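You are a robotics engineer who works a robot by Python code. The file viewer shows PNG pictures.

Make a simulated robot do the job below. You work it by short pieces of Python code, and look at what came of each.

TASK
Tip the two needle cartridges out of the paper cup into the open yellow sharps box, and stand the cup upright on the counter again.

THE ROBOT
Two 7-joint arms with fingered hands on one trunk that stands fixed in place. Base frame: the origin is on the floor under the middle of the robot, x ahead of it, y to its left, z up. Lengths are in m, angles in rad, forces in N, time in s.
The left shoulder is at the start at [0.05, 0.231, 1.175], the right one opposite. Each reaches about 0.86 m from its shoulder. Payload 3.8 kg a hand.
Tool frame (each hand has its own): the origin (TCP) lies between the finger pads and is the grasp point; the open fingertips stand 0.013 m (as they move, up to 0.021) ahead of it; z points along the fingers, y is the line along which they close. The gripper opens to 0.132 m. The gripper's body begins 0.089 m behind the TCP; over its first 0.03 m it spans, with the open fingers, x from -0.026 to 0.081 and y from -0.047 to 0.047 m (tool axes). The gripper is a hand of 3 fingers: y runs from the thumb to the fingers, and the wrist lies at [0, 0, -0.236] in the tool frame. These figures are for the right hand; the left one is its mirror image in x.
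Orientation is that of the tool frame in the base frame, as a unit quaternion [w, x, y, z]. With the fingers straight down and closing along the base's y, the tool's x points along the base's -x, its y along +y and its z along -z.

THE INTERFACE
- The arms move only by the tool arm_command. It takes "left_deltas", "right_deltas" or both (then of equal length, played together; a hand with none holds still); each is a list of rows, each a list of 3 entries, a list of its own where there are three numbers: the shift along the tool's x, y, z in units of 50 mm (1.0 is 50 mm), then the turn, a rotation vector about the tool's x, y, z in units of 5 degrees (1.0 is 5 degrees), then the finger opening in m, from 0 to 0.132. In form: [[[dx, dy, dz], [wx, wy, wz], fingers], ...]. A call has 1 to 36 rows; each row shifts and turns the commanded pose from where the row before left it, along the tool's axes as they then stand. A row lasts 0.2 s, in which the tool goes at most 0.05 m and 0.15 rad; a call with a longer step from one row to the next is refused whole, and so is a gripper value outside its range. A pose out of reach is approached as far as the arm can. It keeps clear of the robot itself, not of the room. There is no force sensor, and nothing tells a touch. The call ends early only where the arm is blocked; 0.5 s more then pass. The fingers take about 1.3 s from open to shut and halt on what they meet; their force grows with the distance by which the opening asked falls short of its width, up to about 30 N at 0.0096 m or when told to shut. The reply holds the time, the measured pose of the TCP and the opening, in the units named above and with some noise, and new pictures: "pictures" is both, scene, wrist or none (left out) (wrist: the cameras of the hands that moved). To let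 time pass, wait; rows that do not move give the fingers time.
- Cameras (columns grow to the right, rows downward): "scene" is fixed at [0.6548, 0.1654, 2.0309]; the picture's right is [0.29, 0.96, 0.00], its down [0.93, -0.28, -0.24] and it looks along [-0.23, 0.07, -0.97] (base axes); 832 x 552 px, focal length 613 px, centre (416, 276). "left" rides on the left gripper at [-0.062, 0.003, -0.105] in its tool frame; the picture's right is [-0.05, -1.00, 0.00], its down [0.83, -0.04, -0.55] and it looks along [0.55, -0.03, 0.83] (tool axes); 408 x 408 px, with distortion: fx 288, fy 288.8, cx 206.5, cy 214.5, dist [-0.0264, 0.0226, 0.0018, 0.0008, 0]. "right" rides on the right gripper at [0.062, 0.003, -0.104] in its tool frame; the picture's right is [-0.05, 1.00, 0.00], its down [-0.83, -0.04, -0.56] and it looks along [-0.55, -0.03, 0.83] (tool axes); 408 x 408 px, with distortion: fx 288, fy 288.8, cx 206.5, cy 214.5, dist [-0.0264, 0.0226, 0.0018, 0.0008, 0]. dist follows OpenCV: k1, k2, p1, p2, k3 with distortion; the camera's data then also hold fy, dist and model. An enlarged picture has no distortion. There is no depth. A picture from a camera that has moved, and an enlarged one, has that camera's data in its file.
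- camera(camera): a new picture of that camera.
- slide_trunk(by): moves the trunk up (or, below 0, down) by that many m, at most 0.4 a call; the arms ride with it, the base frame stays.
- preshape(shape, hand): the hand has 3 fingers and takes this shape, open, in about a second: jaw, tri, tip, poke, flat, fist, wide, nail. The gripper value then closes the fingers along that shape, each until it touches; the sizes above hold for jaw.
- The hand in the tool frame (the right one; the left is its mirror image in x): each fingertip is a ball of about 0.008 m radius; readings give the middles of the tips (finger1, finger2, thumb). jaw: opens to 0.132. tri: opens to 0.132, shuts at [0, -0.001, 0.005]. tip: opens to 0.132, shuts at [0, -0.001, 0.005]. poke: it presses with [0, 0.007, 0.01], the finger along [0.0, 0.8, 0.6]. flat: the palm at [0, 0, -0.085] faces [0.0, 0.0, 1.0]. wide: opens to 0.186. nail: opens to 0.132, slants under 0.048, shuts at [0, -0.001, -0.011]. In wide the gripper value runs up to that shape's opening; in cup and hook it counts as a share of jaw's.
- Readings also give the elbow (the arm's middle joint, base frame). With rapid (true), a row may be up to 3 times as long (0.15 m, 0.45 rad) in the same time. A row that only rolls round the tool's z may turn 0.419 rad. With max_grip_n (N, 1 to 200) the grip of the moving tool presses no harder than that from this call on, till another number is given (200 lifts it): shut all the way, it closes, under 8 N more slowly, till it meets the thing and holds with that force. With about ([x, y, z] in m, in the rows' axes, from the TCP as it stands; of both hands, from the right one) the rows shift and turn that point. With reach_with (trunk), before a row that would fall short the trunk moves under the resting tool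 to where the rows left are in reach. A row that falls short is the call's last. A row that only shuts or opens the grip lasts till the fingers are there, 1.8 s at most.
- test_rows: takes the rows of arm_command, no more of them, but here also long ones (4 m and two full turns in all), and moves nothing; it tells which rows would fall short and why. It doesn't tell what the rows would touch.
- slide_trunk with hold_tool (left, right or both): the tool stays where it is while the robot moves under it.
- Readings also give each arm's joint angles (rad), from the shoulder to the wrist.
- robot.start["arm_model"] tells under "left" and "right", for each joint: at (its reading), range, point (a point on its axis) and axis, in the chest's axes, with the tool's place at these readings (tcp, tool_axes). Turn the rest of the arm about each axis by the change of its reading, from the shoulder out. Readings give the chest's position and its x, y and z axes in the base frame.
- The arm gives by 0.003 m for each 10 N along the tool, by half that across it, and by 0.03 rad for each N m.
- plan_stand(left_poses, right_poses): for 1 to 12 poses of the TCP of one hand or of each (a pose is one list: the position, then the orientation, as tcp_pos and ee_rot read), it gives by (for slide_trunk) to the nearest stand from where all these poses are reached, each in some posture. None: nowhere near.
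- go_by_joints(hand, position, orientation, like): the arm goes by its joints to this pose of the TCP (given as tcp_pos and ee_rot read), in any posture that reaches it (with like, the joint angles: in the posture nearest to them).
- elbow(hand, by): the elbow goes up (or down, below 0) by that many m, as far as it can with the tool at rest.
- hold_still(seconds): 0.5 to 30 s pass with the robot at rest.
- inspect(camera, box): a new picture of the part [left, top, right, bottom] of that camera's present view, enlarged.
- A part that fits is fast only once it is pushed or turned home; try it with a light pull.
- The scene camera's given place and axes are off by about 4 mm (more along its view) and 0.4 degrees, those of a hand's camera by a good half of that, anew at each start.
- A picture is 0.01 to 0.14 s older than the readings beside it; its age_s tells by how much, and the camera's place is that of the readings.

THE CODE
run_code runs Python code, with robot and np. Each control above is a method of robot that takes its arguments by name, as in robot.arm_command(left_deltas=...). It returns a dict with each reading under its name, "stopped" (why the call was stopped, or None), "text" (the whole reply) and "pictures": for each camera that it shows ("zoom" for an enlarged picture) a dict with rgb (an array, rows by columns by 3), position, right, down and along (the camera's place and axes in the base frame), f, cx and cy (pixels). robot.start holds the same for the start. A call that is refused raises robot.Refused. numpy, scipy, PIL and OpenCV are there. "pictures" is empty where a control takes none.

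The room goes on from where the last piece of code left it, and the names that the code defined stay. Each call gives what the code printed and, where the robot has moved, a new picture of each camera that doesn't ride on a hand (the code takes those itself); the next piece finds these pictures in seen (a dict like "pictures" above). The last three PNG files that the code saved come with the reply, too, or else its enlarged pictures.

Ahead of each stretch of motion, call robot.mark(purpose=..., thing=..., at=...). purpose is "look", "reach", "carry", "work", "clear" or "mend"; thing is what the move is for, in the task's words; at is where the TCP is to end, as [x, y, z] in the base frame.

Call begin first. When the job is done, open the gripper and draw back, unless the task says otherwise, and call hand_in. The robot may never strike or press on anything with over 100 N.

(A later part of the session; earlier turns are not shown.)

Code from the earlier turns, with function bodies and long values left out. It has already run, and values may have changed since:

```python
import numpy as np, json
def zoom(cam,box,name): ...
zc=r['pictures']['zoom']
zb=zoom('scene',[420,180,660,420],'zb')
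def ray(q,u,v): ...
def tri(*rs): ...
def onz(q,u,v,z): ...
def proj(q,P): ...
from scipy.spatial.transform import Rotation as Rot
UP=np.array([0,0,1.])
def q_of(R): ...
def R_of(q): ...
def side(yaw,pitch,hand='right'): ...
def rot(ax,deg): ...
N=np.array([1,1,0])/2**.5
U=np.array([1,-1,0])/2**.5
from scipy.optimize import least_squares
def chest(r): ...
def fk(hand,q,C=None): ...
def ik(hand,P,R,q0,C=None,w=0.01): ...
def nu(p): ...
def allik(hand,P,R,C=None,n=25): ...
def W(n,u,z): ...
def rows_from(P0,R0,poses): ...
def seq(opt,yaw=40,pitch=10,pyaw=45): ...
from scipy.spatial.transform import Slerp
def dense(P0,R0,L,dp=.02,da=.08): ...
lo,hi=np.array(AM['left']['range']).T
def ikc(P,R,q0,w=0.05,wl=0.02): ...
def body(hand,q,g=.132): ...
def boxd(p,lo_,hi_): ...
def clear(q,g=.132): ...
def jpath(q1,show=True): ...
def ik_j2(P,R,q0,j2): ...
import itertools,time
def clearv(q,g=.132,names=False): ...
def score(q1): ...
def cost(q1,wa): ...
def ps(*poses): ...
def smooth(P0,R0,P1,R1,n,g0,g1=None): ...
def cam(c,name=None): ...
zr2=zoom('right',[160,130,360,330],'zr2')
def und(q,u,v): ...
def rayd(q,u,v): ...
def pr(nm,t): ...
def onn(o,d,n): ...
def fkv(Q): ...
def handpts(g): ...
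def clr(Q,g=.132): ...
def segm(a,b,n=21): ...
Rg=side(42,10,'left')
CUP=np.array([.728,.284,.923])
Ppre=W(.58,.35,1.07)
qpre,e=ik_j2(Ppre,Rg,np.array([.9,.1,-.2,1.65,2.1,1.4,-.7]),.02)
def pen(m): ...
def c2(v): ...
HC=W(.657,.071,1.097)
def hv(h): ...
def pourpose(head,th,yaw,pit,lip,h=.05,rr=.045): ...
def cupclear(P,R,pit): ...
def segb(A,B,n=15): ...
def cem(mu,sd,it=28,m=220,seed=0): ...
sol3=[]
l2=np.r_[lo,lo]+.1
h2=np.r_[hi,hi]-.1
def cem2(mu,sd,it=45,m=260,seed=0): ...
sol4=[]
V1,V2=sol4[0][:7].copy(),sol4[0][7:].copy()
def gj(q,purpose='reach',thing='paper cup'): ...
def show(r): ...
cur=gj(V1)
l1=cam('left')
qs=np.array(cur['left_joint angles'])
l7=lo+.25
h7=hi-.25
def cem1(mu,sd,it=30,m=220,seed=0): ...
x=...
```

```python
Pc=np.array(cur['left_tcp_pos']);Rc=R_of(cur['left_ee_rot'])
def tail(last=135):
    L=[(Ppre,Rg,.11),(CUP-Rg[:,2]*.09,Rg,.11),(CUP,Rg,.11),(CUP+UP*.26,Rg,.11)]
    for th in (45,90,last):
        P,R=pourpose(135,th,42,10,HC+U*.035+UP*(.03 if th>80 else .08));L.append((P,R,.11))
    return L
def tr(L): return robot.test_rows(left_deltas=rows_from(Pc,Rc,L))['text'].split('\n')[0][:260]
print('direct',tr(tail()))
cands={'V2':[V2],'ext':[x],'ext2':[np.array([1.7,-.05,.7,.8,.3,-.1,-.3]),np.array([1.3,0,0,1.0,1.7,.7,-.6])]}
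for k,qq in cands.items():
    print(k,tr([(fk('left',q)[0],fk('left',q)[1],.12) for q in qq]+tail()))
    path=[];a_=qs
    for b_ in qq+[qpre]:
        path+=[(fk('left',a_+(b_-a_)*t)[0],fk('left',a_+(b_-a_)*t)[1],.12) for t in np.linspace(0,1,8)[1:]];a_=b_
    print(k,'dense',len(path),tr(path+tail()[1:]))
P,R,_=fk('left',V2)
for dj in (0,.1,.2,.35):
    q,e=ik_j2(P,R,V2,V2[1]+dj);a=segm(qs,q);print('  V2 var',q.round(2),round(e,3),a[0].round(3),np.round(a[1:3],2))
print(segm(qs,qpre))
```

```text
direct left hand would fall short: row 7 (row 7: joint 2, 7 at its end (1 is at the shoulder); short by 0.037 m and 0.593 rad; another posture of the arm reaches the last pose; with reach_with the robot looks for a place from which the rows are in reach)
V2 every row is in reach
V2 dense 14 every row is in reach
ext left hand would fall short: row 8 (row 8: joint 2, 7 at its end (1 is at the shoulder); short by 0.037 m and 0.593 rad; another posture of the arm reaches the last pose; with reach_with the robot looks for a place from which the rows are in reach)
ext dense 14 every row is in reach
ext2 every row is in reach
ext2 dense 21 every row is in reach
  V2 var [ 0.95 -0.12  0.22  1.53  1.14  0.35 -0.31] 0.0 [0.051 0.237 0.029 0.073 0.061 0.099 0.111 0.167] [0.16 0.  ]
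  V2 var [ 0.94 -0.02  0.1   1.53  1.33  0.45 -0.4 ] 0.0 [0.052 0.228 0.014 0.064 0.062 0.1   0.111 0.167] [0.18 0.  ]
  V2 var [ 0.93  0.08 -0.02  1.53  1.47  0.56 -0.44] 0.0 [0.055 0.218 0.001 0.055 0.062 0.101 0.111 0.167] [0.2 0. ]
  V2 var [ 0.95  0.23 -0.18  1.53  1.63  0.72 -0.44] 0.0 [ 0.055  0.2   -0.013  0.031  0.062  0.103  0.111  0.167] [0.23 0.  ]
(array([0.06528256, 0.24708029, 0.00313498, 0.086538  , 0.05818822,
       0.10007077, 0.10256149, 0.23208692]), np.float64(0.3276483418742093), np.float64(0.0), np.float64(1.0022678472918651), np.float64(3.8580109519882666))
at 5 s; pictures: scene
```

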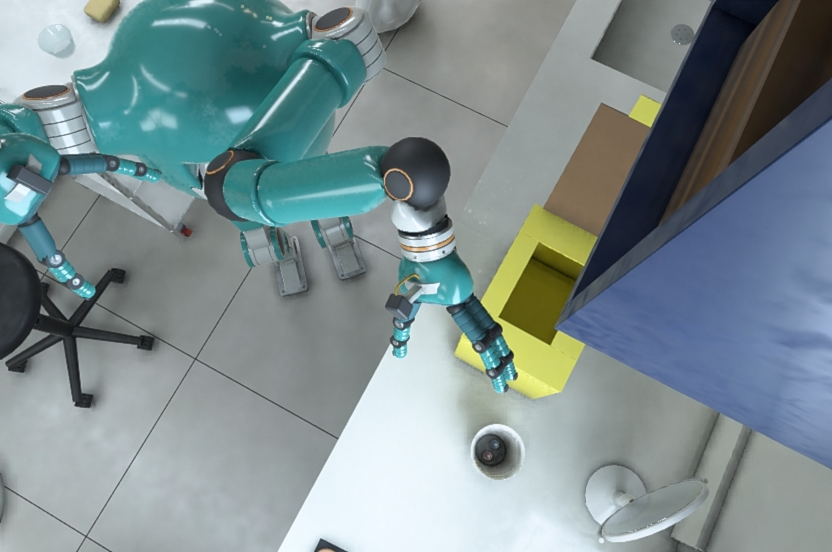

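```python
from scipy.spatial.transform import RotationSpline
from scipy.interpolate import CubicSpline
def spline(keys,dp=.035,da=.115,ease=True):
    P=np.array([k[0] for k in keys]);Rs=Rot.from_matrix([k[1] for k in keys]);G=[k[2] for k in keys]
    d=[max(np.linalg.norm(P[i+1]-P[i])/dp,(Rs[i].inv()*Rs[i+1]).magnitude()/da) for i in range(len(P)-1)];T=np.r_[0,np.cumsum(d)]
    cs=CubicSpline(T,P,bc_type='natural');rs=RotationSpline(T,Rs);t=np.linspace(0,T[-1],400);p=cs(t);R=rs(t)
    ds=np.maximum(np.linalg.norm(np.diff(p,axis=0),axis=1)/dp,(R[:-1].inv()*R[1:]).magnitude()/da);S=np.r_[0,np.cumsum(ds)]
    n=int(np.ceil(S[-1]))+(2 if ease else 0);v=np.ones(n)
    if ease: v[0]=v[-1]=.35;v[1]=v[-2]=.75
    tt=np.interp(np.cumsum(v)/v.sum()*S[-1],S,t)
    return [(cs(a),rs(a).as_matrix(),float(np.interp(a,T,G))) for a in tt]
def handclr(L):
    o=[]
    for P,R,g in L:
        hp,hr=handpts(g);p=P+hp@R.T;pn=np.c_[p@N,p@U,p[:,2]]
        bd=lambda a,b:(np.linalg.norm(np.maximum(np.maximum(np.array(a)-pn,pn-np.array(b)),0),axis=-1)-hr).min()
        o.append([bd([.574,-.06,.86],[.752,.198,1.1]),bd([.645,-.7,1.43],[1.1,.205,2.2]),bd([.46,-1,0],[1.1,1.5,.865]),(np.hypot(np.maximum(np.hypot(pn[:,0]-.716,pn[:,1]-.315)-.046,0),np.maximum(pn[:,2]-.974,0))-hr).min()])
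    return np.min(o,axis=0).round(3)
Ppg=W(.615,.322,.965)
def approach(pos,yaw,pit,roll=0):
    Rv=side(yaw,pit,'left');Rv=Rv@rot([0,0,1],roll)
    return spline([(Pc,Rc,.132),(W(*pos),Rv,.122),(Ppg,Rg,.112)])
t0=time.time()
for pos in [(.6,.37,1.14),(.62,.39,1.06),(.62,.42,1.14)]:
    for yaw in (0,15):
        for pit in (0,-12,-24):
            L=approach(pos,yaw,pit,10)
            print(pos,yaw,pit,len(L),handclr(L),tr(L+tail()[2:])[:75],round(time.time()-t0))
```

```text
(0.6, 0.37, 1.14) 0 0 18 [0.047 0.081 0.074 0.038] left hand would fall short: row 23 (row 23: joint 2, 7 at its end (1 is at  1
(0.6, 0.37, 1.14) 0 -12 20 [0.047 0.08  0.074 0.037] left hand would fall short: row 25 (row 25: joint 2, 7 at its end (1 is at  2
(0.6, 0.37, 1.14) 0 -24 22 [0.04  0.08  0.074 0.037] left hand would fall short: row 27 (row 27: joint 2, 7 at its end (1 is at  3
(0.6, 0.37, 1.14) 15 0 17 [0.047 0.08  0.074 0.042] left hand would fall short: row 22 (row 22: joint 2, 7 at its end (1 is at  4
(0.6, 0.37, 1.14) 15 -12 18 [0.047 0.08  0.074 0.042] left hand would fall short: row 23 (row 23: joint 2, 7 at its end (1 is at  5
(0.6, 0.37, 1.14) 15 -24 21 [0.047 0.079 0.074 0.041] left hand would fall short: row 26 (row 26: joint 2, 7 at its end (1 is at  6
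(0.62, 0.39, 1.06) 0 0 18 [0.037 0.083 0.074 0.01 ] left hand would fall short: row 23 (row 23: joint 2, 7 at its end (1 is at  7
(0.62, 0.39, 1.06) 0 -12 20 [0.028 0.083 0.074 0.012] left hand would fall short: row 25 (row 25: joint 2, 7 at its end (1 is at  8
(0.62, 0.39, 1.06) 0 -24 22 [0.019 0.082 0.037 0.011] every row is in reach 9
(0.62, 0.39, 1.06) 15 0 16 [0.047 0.083 0.074 0.023] left hand would fall short: row 21 (row 21: joint 2, 7 at its end (1 is at  10
(0.62, 0.39, 1.06) 15 -12 18 [0.047 0.083 0.074 0.023] left hand would fall short: row 23 (row 23: joint 2, 7 at its end (1 is at  11
(0.62, 0.39, 1.06) 15 -24 21 [0.047 0.082 0.052 0.021] left hand would fall short: row 26 (row 26: joint 2, 7 at its end (1 is at  12
(0.62, 0.42, 1.14) 0 0 18 [0.047 0.081 0.074 0.028] left hand would fall short: row 23 (row 23: joint 2, 7 at its end (1 is at  13
(0.62, 0.42, 1.14) 0 -12 20 [0.047 0.08  0.074 0.028] left hand would fall short: row 25 (row 25: joint 2, 7 at its end (1 is at  14
(0.62, 0.42, 1.14) 0 -24 22 [0.047 0.079 0.074 0.027] left hand would fall short: row 27 (row 27: joint 2, 7 at its end (1 is at  15
(0.62, 0.42, 1.14) 15 0 17 [0.047 0.08  0.074 0.033] left hand would fall short: row 22 (row 22: joint 2, 7 at its end (1 is at  16
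(0.62, 0.42, 1.14) 15 -12 19 [0.047 0.08  0.074 0.034] left hand would fall short: row 24 (row 24: joint 2, 7 at its end (1 is at  17
(0.62, 0.42, 1.14) 15 -24 21 [0.047 0.079 0.074 0.034] left hand would fall short: row 26 (row 26: joint 2, 7 at its end (1 is at  18
at 5 s; pictures: scene
```

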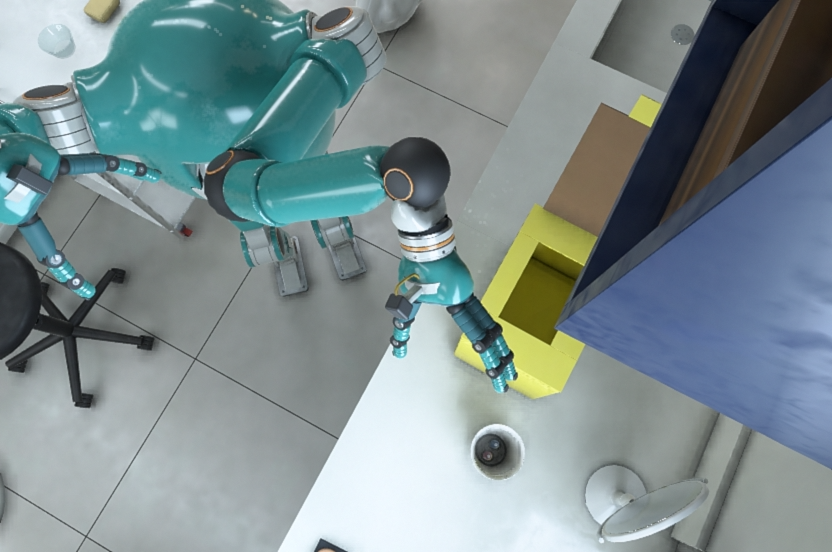

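```python
Ppg=W(.59,.33,.99)
t0=time.time()
for pos in [(.62,.40,1.14),(.66,.46,1.13),(.62,.46,1.08)]:
    for yaw in (-8,5,15):
        out=[]
        for pit in (-18,-26,-34,-42):
            L=approach(pos,yaw,pit,15)
            out.append((pit,len(L),float(handclr(L).min()),'OK' if 'every' in tr(L+tail()[2:]) else '--'))
        print(pos,yaw,out,round(time.time()-t0))
```

```text
(0.62, 0.4, 1.14) -8 [(-18, 21, 0.022, '--'), (-26, 23, 0.014, '--'), (-34, 25, 0.007, '--'), (-42, 27, -0.001, '--')] 4
(0.62, 0.4, 1.14) 5 [(-18, 20, 0.055, '--'), (-26, 22, 0.049, '--'), (-34, 24, 0.038, 'OK'), (-42, 26, 0.029, 'OK')] 7
(0.62, 0.4, 1.14) 15 [(-18, 20, 0.055, '--'), (-26, 21, 0.055, '--'), (-34, 23, 0.055, 'OK'), (-42, 25, 0.052, 'OK')] 11
(0.66, 0.46, 1.13) -8 [(-18, 21, 0.022, '--'), (-26, 23, 0.009, '--'), (-34, 25, 0.003, '--'), (-42, 27, -0.007, '--')] 15
(0.66, 0.46, 1.13) 5 [(-18, 20, 0.042, '--'), (-26, 22, 0.041, 'OK'), (-34, 24, 0.039, 'OK'), (-42, 26, 0.026, '--')] 18
(0.66, 0.46, 1.13) 15 [(-18, 20, 0.047, 'OK'), (-26, 21, 0.046, 'OK'), (-34, 23, 0.044, 'OK'), (-42, 25, 0.044, 'OK')] 21
(0.62, 0.46, 1.08) -8 [(-18, 21, 0.034, 'OK'), (-26, 23, 0.033, '--'), (-34, 25, 0.019, '--'), (-42, 27, -0.003, '--')] 26
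(0.62, 0.46, 1.08) 5 [(-18, 20, 0.041, 'OK'), (-26, 22, 0.041, 'OK'), (-34, 24, 0.026, 'OK'), (-42, 26, 0.001, 'OK')] 29
(0.62, 0.46, 1.08) 15 [(-18, 20, 0.045, '--'), (-26, 21, 0.045, 'OK'), (-34, 23, 0.035, 'OK'), (-42, 25, 0.005, 'OK')] 32
at 5 s; pictures: scene
```

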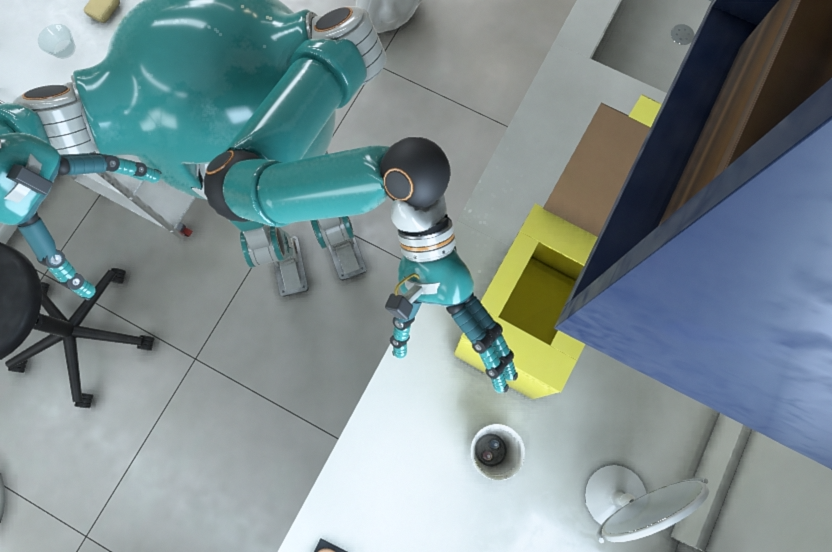

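```python
extra=[(*pourpose(135,200,42,10,HC+U*.035+UP*.03),.11)]
for pos,yaw,pit in [((.645,.45,1.115),12,-29),((.645,.45,1.115),12,-24),((.645,.45,1.115),7,-29),((.645,.45,1.115),17,-29),((.645,.45,1.135),12,-29),((.63,.43,1.115),12,-29)]:
    L=approach(pos,yaw,pit,15);print(pos,yaw,pit,len(L),handclr(L),tr(L+tail()[2:]+extra)[:100])
L=approach((.645,.45,1.115),12,-29,15)
q=qs.copy()
for P,R,g in L:
    for _ in range(2): q,e=ikc(P,R,q,w=.05,wl=.05)
    print(nu(P),q.round(2),round(e,3),clr(q[None],g)[0][0].round(2))
rows=rows_from(Pc,Rc,L);print(max(np.linalg.norm(r_[1]) for r_ in rows)*5,max(np.linalg.norm(r_[0]) for r_ in rows)*50)
```

```text
(0.645, 0.45, 1.115) 12 -29 22 [0.055 0.08  0.078 0.044] every row is in reach
(0.645, 0.45, 1.115) 12 -24 21 [0.055 0.08  0.094 0.044] every row is in reach
(0.645, 0.45, 1.115) 7 -29 22 [0.052 0.08  0.075 0.042] every row is in reach
(0.645, 0.45, 1.115) 17 -29 22 [0.055 0.08  0.08  0.046] every row is in reach
(0.645, 0.45, 1.135) 12 -29 22 [0.055 0.079 0.094 0.048] every row is in reach
(0.63, 0.43, 1.115) 12 -29 22 [0.055 0.08  0.08  0.048] every row is in reach
[0.583 0.268 1.293] [ 2.44 -0.26  1.5   1.71 -1.19 -1.64 -0.08] 0.001 [0.17 0.27 0.08 0.34 0.04 0.09 0.3  0.23]
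[0.59  0.286 1.283] [ 2.4  -0.31  1.51  1.76 -1.08 -1.57 -0.06] 0.002 [0.17 0.27 0.09 0.33 0.05 0.08 0.28 0.22]
[0.598 0.307 1.269] [ 2.22 -0.36  1.37  1.81 -0.88 -1.55  0.01] 0.003 [0.17 0.26 0.11 0.33 0.09 0.08 0.27 0.21]
[0.605 0.327 1.257] [ 1.81 -0.27  0.89  1.84 -0.52 -1.64  0.31] 0.001 [0.16 0.26 0.13 0.24 0.18 0.11 0.25 0.2 ]
[0.612 0.346 1.245] [ 1.54 -0.13  0.58  1.85 -0.26 -1.57  0.59] 0.0 [0.14 0.24 0.15 0.16 0.22 0.14 0.24 0.19]
[0.618 0.364 1.233] [ 1.38 -0.03  0.4   1.84 -0.13 -1.4   0.78] 0.0 [0.12 0.22 0.17 0.12 0.24 0.16 0.23 0.18]
[0.624 0.381 1.221] [ 1.27  0.03  0.28  1.81 -0.08 -1.19  0.92] 0.0 [0.1  0.21 0.19 0.09 0.25 0.17 0.22 0.17]
[0.629 0.397 1.208] [ 1.19  0.06  0.2   1.76 -0.09 -0.97  1.04] 0.0 [0.08 0.21 0.22 0.07 0.27 0.18 0.21 0.17]
[0.635 0.412 1.195] [ 1.13  0.07  0.15  1.68 -0.16 -0.75  1.16] 0.0 [0.07 0.21 0.24 0.06 0.3  0.18 0.18 0.16]
[0.639 0.426 1.181] [ 1.11  0.03  0.14  1.58 -0.3  -0.51  1.29] 0.0 [0.06 0.23 0.26 0.07 0.33 0.17 0.16 0.16]
[0.643 0.438 1.165] [ 1.11 -0.07  0.24  1.45 -0.51 -0.26  1.42] 0.001 [0.07 0.26 0.28 0.09 0.35 0.15 0.13 0.16]
[0.646 0.448 1.146] [ 1.18 -0.25  0.51  1.3  -0.54  0.05  1.24] 0.003 [0.09 0.29 0.3  0.1  0.33 0.12 0.11 0.16]
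[0.646 0.451 1.122] [ 1.23 -0.3   0.62  1.16 -0.17  0.27  0.84] 0.003 [0.12 0.3  0.32 0.08 0.33 0.11 0.1  0.16]
[0.642 0.444 1.099] [ 1.19 -0.3   0.53  1.12  0.31  0.38  0.45] 0.003 [0.13 0.3  0.34 0.07 0.33 0.11 0.1  0.17]
[0.636 0.433 1.08 ] [ 1.12 -0.26  0.32  1.16  0.89  0.5   0.02] 0.002 [0.14 0.3  0.35 0.07 0.34 0.11 0.08 0.18]
[0.63  0.419 1.064] [ 1.06 -0.16  0.07  1.22  1.38  0.71 -0.26] 0.001 [0.14 0.29 0.37 0.08 0.35 0.12 0.07 0.19]
[0.623 0.404 1.05 ] [ 1.03 -0.08 -0.1   1.29  1.65  0.92 -0.39] 0.0 [0.13 0.28 0.38 0.09 0.35 0.13 0.06 0.2 ]
[0.616 0.388 1.036] [ 1.02 -0.03 -0.2   1.35  1.82  1.09 -0.46] 0.0 [0.11 0.28 0.38 0.09 0.35 0.14 0.05 0.21]
[0.608 0.371 1.021] [ 1.01 -0.01 -0.25  1.41  1.93  1.24 -0.51] 0.0 [0.1  0.27 0.38 0.09 0.35 0.14 0.04 0.22]
[0.6   0.353 1.007] [ 0.99 -0.01 -0.27  1.47  2.    1.36 -0.56] 0.0 [0.08 0.28 0.38 0.09 0.34 0.14 0.05 0.23]
[0.593 0.337 0.996] [ 0.98 -0.02 -0.26  1.52  2.03  1.44 -0.58] 0.0 [0.06 0.28 0.38 0.09 0.33 0.13 0.05 0.24]
[0.59 0.33 0.99] [ 0.97 -0.03 -0.26  1.53  2.04  1.48 -0.59] 0.0 [0.06 0.28 0.38 0.1  0.32 0.13 0.06 0.24]
6.400476488965837 26.572618952860367
at 5 s; pictures: scene
```

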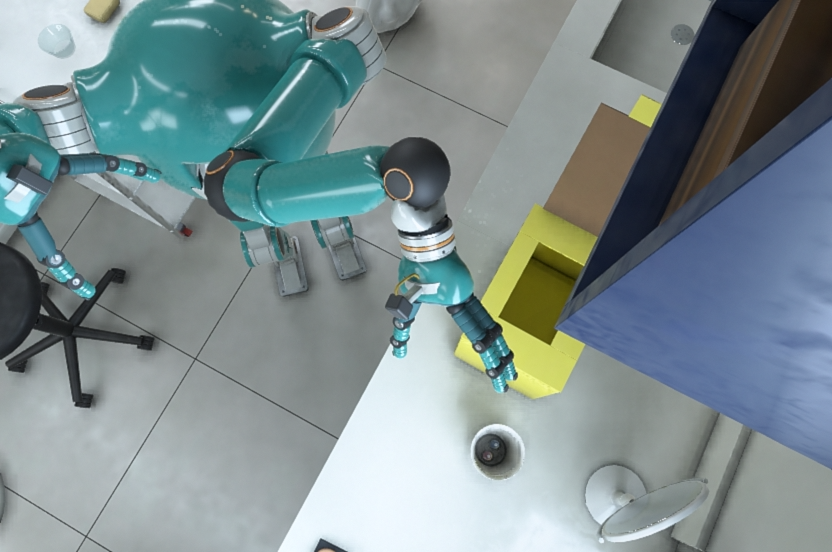

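```python
L=[(P,R,.132 if i<8 else .112) for i,(P,R,g) in enumerate(L)]
rows=rows_from(Pc,Rc,L)
robot.mark(purpose='reach',thing='paper cup',at=Ppg.round(3).tolist())
cur=robot.arm_command(left_deltas=rows);show(cur)
l2_=cam('left');r2=cam('right')
```

```text
stopped None
time_s 9.8
left_tcp_pos [0.7345, 0.1501, 1.0595]
left_ee_rot [0.768, -0.121, 0.59, 0.218]
left_finger_gap 0.1115
left_joint angles [1.108, -0.405, 0.459, 1.251, 0.951, 0.506, -0.15]
left_elbow [0.2401, 0.0775, 0.9349]
chest position [0.0136, -0.0008, 1.1457]
trunk travel left (down, up) [-0.441, 0.041]
["left hand out of reach, approached as far as the arm can: row 17 (row 17: the arm would meet the robot's body; short by 0.011 m and 0.052 rad)", "left joints allow a turn about the tool's z of: [2.793, -3.316]"] nu [0.626 0.413 1.06 ] elbow [0.225 0.115 0.935]
at 10 s; pictures: scene, left.png, right.png
```

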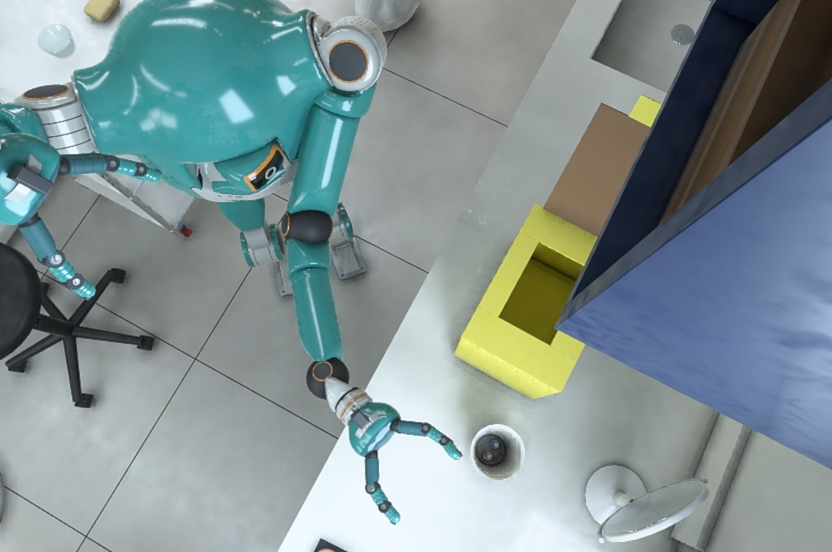

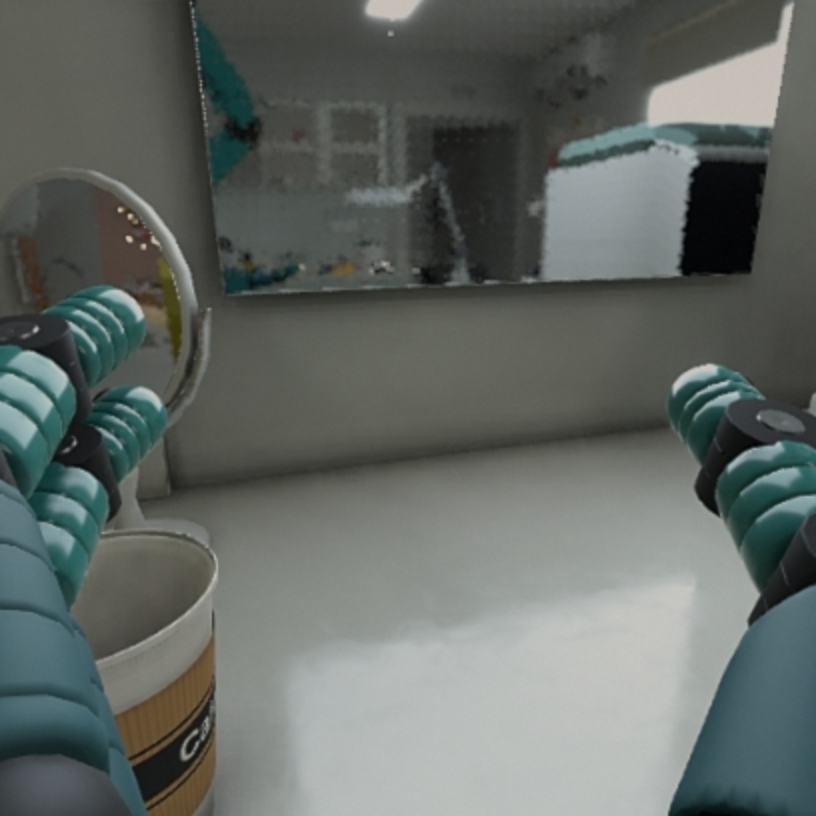

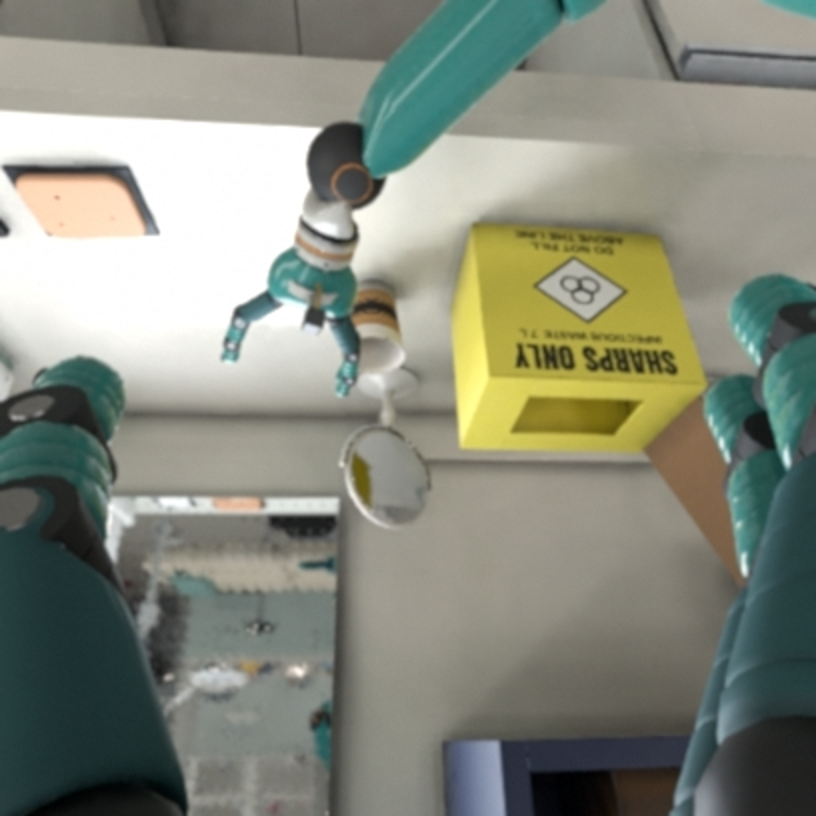

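```python
Pc=np.array(cur['left_tcp_pos']);Rc=R_of(cur['left_ee_rot']);C0=chest(cur);qs=np.array(cur['left_joint angles'])
def line(keys,**k): return spline(keys,**k) if len(keys)>2 else spline([keys[0],((keys[0][0]+keys[1][0])/2,Slerp([0,1],Rot.from_matrix([keys[0][1],keys[1][1]]))(.5).as_matrix(),keys[0][2]),keys[1]],**k)
L=line([(Pc,Rc,.112),(Ppg,Rg,.112)])
print(len(L),handclr(L),robot.test_rows(left_deltas=rows_from(Pc,Rc,L+tail()[2:]+extra))['text'])
for j2 in (-.4,-.3,-.2,-.1,0,.1,.2,.3):
    q,e=ik_j2(Pc,Rc,qs,j2);print(q.round(2),round(e,3),fk('left',q)[2][3].round(3),clr(q[None],.112)[0][0].round(3))
```

```text
7 [0.055 0.372 0.095 0.046] every row is in reach
left fingertips at the last pose, as now bent (base frame): [[0.55, 0.395, 1.171], [0.541, 0.397, 1.193], [0.454, 0.476, 1.138]]
[ 1.11 -0.4   0.45  1.25  0.96  0.51 -0.15] 0.0 [0.241 0.076 0.937] [0.143 0.318 0.37  0.089 0.333 0.072 0.068 0.193]
[ 1.07 -0.3   0.27  1.24  1.2   0.61 -0.25] 0.0 [0.248 0.102 0.925] [0.143 0.31  0.37  0.089 0.342 0.088 0.068 0.193]
[ 1.05 -0.2   0.11  1.24  1.38  0.72 -0.3 ] 0.0 [0.256 0.129 0.918] [0.143 0.299 0.37  0.088 0.348 0.106 0.068 0.193]
[ 1.04 -0.1  -0.04  1.24  1.54  0.82 -0.32] 0.0 [0.266 0.155 0.916] [0.143 0.284 0.37  0.086 0.35  0.127 0.068 0.193]
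[ 1.05 -0.   -0.19  1.24  1.68  0.93 -0.32] 0.0 [0.277 0.18  0.918] [0.143 0.268 0.37  0.081 0.352 0.149 0.068 0.193]
[ 1.08  0.1  -0.33  1.24  1.81  1.04 -0.29] 0.0 [0.289 0.205 0.926] [0.142 0.246 0.37  0.066 0.352 0.172 0.068 0.193]
[ 1.12  0.2  -0.49  1.25  1.95  1.16 -0.25] 0.0 [0.303 0.229 0.939] [0.131 0.222 0.37  0.052 0.352 0.195 0.068 0.193]
[ 1.18  0.3  -0.66  1.25  2.09  1.27 -0.19] 0.0 [0.318 0.251 0.959] [0.112 0.191 0.37  0.05  0.35  0.21  0.068 0.193]
at 10 s; pictures: scene
```

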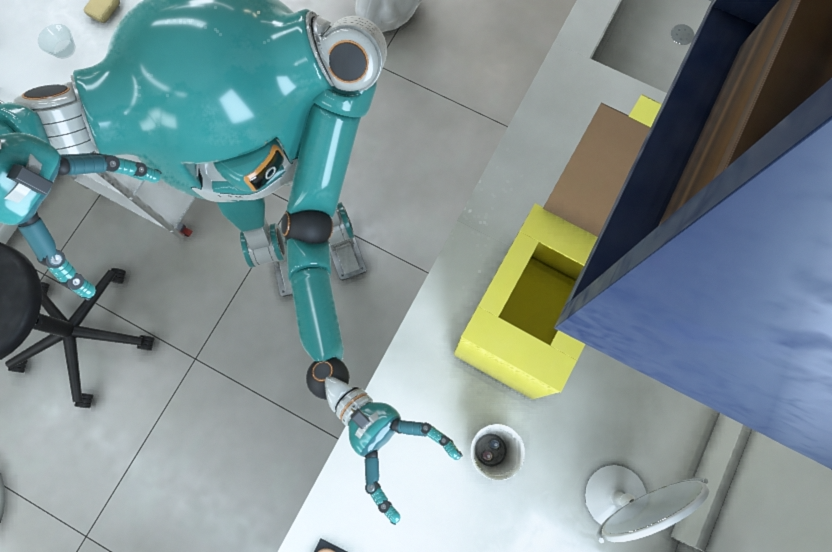

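```python
robot.mark(purpose='reach',thing='paper cup',at=Ppg.round(3).tolist())
cur=robot.elbow(hand='left',by=-0.02);show(cur)
Pc=np.array(cur['left_tcp_pos']);Rc=R_of(cur['left_ee_rot'])
Ppg=W(.605,.322,.965)
L=line([(Pc,Rc,.112),(Ppg,Rg,.112)],dp=.025,da=.09)
print(len(L),handclr(L));t_=tr(L+tail()[2:]+extra);print(t_)
if 'every' in t_ and handclr(L).min()>.025:
    robot.mark(purpose='reach',thing='paper cup',at=Ppg.round(3).tolist())
    cur=robot.arm_command(left_deltas=rows_from(Pc,Rc,L));show(cur)
    l2_=cam('left');r2=cam('right')
```

```text
stopped None
time_s 10.9
left_tcp_pos [0.7358, 0.153, 1.0596]
left_ee_rot [0.766, -0.12, 0.592, 0.22]
left_finger_gap 0.1115
left_joint angles [1.056, -0.278, 0.227, 1.255, 1.264, 0.637, -0.297]
left_elbow [0.2492, 0.1109, 0.9206]
chest position [0.0136, -0.0008, 1.1454]
trunk travel left (down, up) [-0.441, 0.041]
[] nu [0.628 0.412 1.06 ] elbow [0.255 0.098 0.921]
8 [0.047 0.372 0.074 0.032]
every row is in reach
stopped None
time_s 13.0
left_tcp_pos [0.6529, 0.1988, 0.9656]
left_ee_rot [0.6, -0.275, 0.715, 0.229]
left_finger_gap 0.1115
left_joint angles [0.897, -0.26, 0.023, 1.51, 1.799, 1.175, -0.637]
left_elbow [0.2183, 0.1206, 0.8888]
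chest position [0.015, 0.0001, 1.1448]
trunk travel left (down, up) [-0.441, 0.041]
["left joints allow a turn about the tool's z of: [2.967, -1.396]"] nu [0.602 0.321 0.966] elbow [0.24  0.069 0.889]
at 13 s; pictures: scene, left.png, right.png
```

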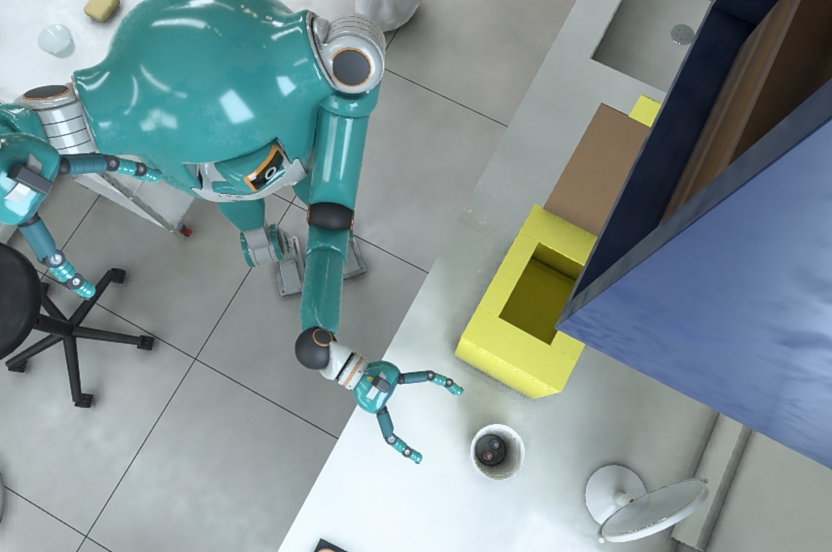

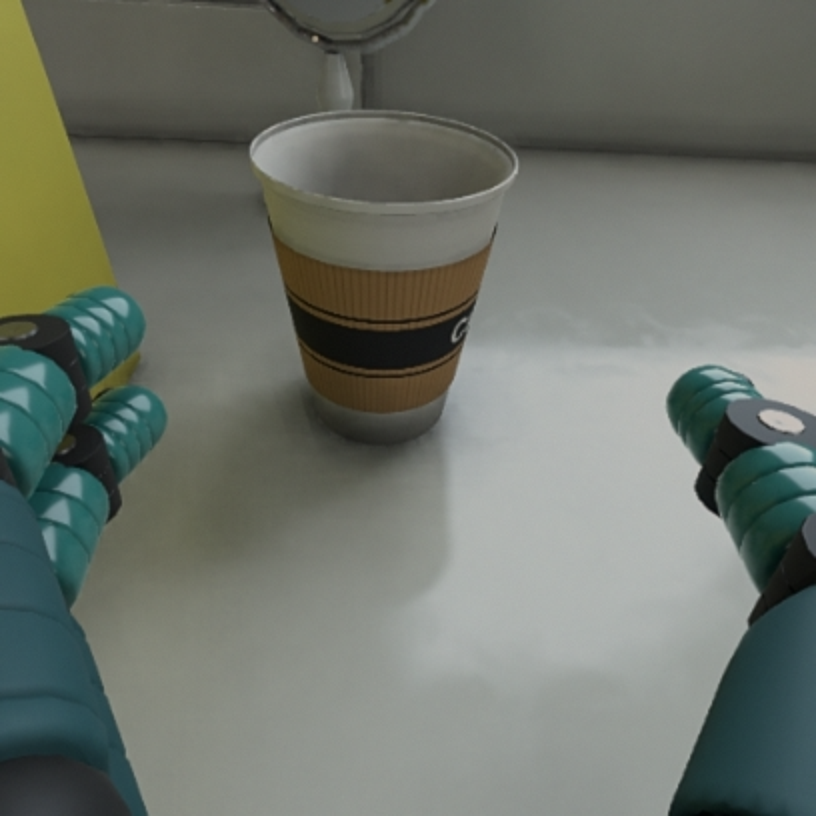

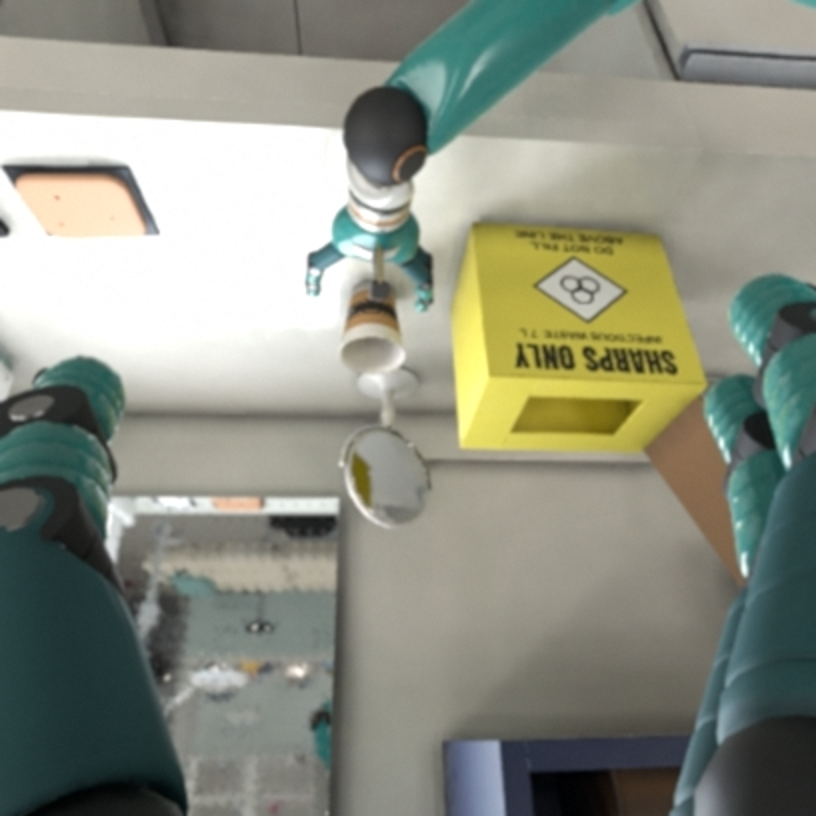

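```python
def projd(q,P):
    w=np.atleast_2d(P)-q['position'];z=w@q['along'];x=w@q['right']/z;y=w@q['down']/z
    if 'dist' in q:
        k1,k2,p1,p2,k3=q['dist'];r2_=x*x+y*y;f=1+k1*r2_+k2*r2_**2;x,y=x*f+2*p1*x*y+p2*(r2_+2*x*x),y*f+p1*(r2_+2*y*y)+2*p2*x*y
    return np.c_[q['cx']+q['f']*x,q['cy']+q.get('fy',q['f'])*y]
obs=[(l2_,np.array([(250,152),(519,163),(385,110),(385,208),(300,194),(470,199),(310,116),(465,123)])/2),
     (l1,np.array([(430,378),(535,380),(482,323),(482,434)])/2),
     (zc,np.array([(300,285),(514,285),(405,174),(410,396)]))]
def res(p,ws=(1,1,.03)):
    o=[]
    for (q,uv),w in zip(obs,ws):
        for u,v in uv:
            oo,d=(rayd(q,u,v) if 'dist' in q else ray(q,u,v));X=oo+d*(p[2]-oo[2])/d[2];o.append(w*1000*(np.hypot(*(X[:2]-p[:2]))-p[3])*(1 if w==1 else 5))
    return np.array(o)
o=least_squares(res,[.728,.284,.973,.045]);print(o.x.round(4),o.fun.round(1))
cx_,cy_,zr_,rr_=o.x
for z in (.855,.86,.865,.87):
    oo,d=rayd(l2_,380/2,444/2);X=oo+d*(z-oo[2])/d[2];print(z,np.hypot(X[0]-cx_,X[1]-cy_))
print('base radius ~',(446-313)/2/2/288*((np.array([cx_,cy_,.863])-l2_['position'])@l2_['along']))
for nm,a,b,c in [('hole FR',(320,315),(212,140),(501,677)),('hole BR',(441,380),(193,176),(365,620)),('top FR',(235,361),(171,120),(587,594)),('top BR',(463,489),(142,192),(328,513))]:
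    pr(nm,tri(ray(zb,*a),ray(zr2,*b),rayd(l1,c[0]/2,c[1]/2)))
```

```text
[0.729  0.2795 0.9773 0.0457] [-1.4 -1.1  1.1  0.9  0.4 -0.6 -1.   0.5  0.3  0.5 -0.1  0.5 -0.8  0.5
  0.5 -0.7]
0.855 0.017226253216626738
0.86 0.022160260426820157
0.865 0.02709444079716345
0.87 0.032028714299248
base radius ~ 0.031274182459896736
hole FR [0.5318 0.3352 1.0979] [0.613 0.139 1.098] [0.0035, 0.0027, 0.0013]
hole BR [0.5968 0.3986 1.0954] [0.704 0.14  1.095] [0.0039, 0.0021, 0.0026]
top FR [0.5444 0.2713 1.0968] [0.577 0.193 1.097] [0.0033, 0.0019, 0.0017]
top BR [0.6674 0.387  1.0978] [0.746 0.198 1.098] [0.0034, 0.0022, 0.002]
at 13 s; pictures: none, as the robot has not moved
```

```python
print(cur['left_fingertips'])
def now(r):
    global Pc,Rc,C0,qs
    Pc=np.array(r['left_tcp_pos']);Rc=R_of(r['left_ee_rot']);C0=chest(r);qs=np.array(r['left_joint angles'])
now(cur)
CUPXY=np.array([.729,.281,0]);PG=CUPXY+UP*.926-Rg[:,2]*.006
mid=PG-Rg[:,2]*.05+UP*.002
L=spline([(Pc,Rc,.112),(mid,Rg,.112),(PG,Rg,.112)],dp=.022);print(len(L),handclr(L),tr(L))
robot.mark(purpose='reach',thing='paper cup',at=PG.round(3).tolist())
cur=robot.arm_command(left_deltas=rows_from(Pc,Rc,L));show(cur);now(cur);print(PG.round(4))
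l3=cam('left');zoom('scene',[420,370,560,510],'z');
```

```text
[[-0.0119, 0.0643, 0.0049], [0.0122, 0.064, 0.0052], [0.0005, -0.065, 0.0028]]
8 [0.039 0.398 0.036 0.   ] every row is in reach
stopped None
time_s 15.0
left_tcp_pos [0.7258, 0.2773, 0.9252]
left_ee_rot [0.6, -0.276, 0.714, 0.23]
left_finger_gap 0.1115
left_joint angles [1.005, -0.028, 0.098, 1.203, 1.936, 1.047, -0.456]
left_elbow [0.2654, 0.1852, 0.9088]
chest position [0.0149, -0.0004, 1.146]
trunk travel left (down, up) [-0.441, 0.041]
["left joints allow a turn about the tool's z of: [2.967, -3.491]"] nu [0.709 0.317 0.925] elbow [0.319 0.057 0.909]
[0.7246 0.277  0.927 ]
z (552, 832, 3) {'position': array([0.6548, 0.1654, 2.0309]), 'right': array([0.2906, 0.9568, 0.    ]), 'down': array([ 0.9277, -0.2818, -0.245 ]), 'along': array([-0.2344,  0.0712, -0.9695]), 'f': 2418.4, 'cx': 124.2, 'cy': -370.6, 'age_s': 0.03}
at 15 s; pictures: scene, left.png, z.png
```

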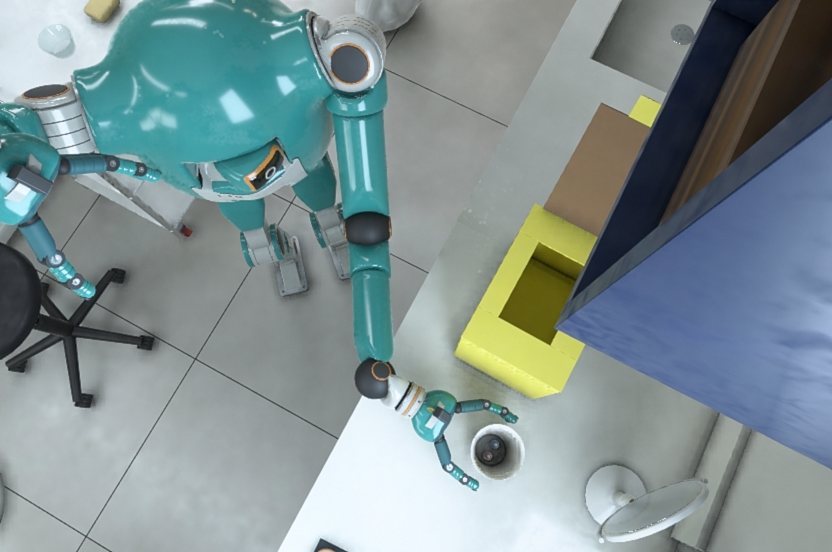

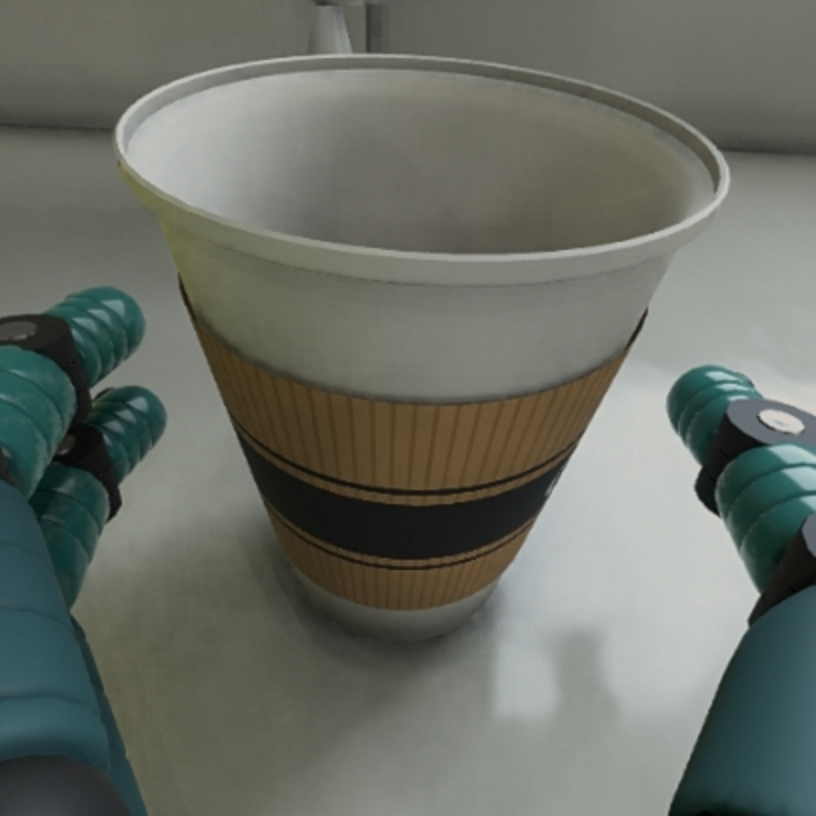

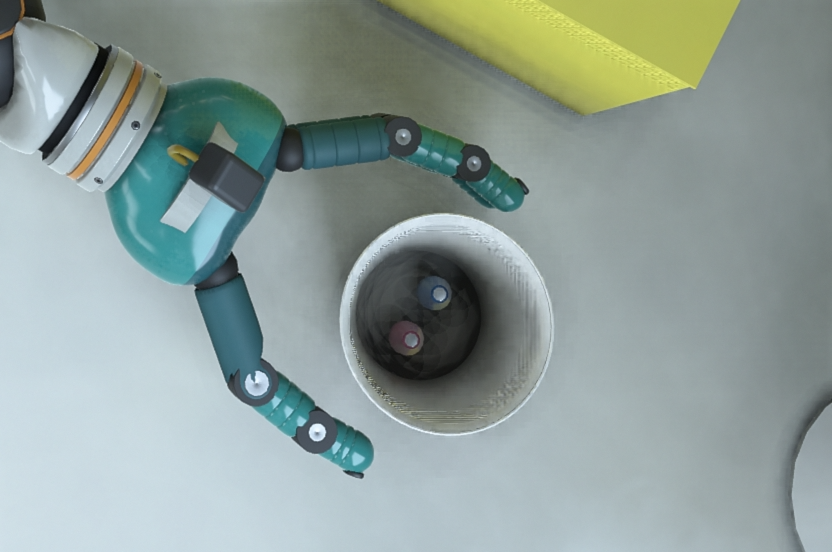

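```python
robot.mark(purpose='reach',thing='paper cup',at=(PG+Rg[:,2]*.003).round(3).tolist())
cur=robot.arm_command(left_deltas=[[[0,0,.06],[0,0,0],.095],[[0,0,0],[0,0,0],0.]],max_grip_n=6);show(cur);now(cur);print(cur['left_fingertips'])
l4=cam('left');zoom('scene',[420,370,560,510],'z');
```

```text
stopped None
time_s 17.4
left_tcp_pos [0.7286, 0.2792, 0.9256]
left_ee_rot [0.6, -0.276, 0.714, 0.23]
left_finger_gap 0.069
left_joint angles [1.012, -0.024, 0.099, 1.194, 1.936, 1.044, -0.452]
left_elbow [0.2696, 0.1859, 0.9095]
chest position [0.0149, -0.0004, 1.146]
trunk travel left (down, up) [-0.441, 0.041]
["left joints allow a turn about the tool's z of: [2.967, -3.491]"] nu [0.713 0.318 0.926] elbow [0.322 0.059 0.91 ]
[[-0.012, 0.0418, 0.005], [0.0123, 0.0393, 0.0053], [-0.0004, -0.0465, 0.0042]]
z (552, 832, 3) {'position': array([0.6548, 0.1654, 2.0309]), 'right': array([0.2906, 0.9568, 0.    ]), 'down': array([ 0.9277, -0.2818, -0.245 ]), 'along': array([-0.2344,  0.0712, -0.9695]), 'f': 2418.4, 'cx': 124.2, 'cy': -370.6, 'age_s': 0.041}
at 17 s; pictures: scene, left.png, z.png
```

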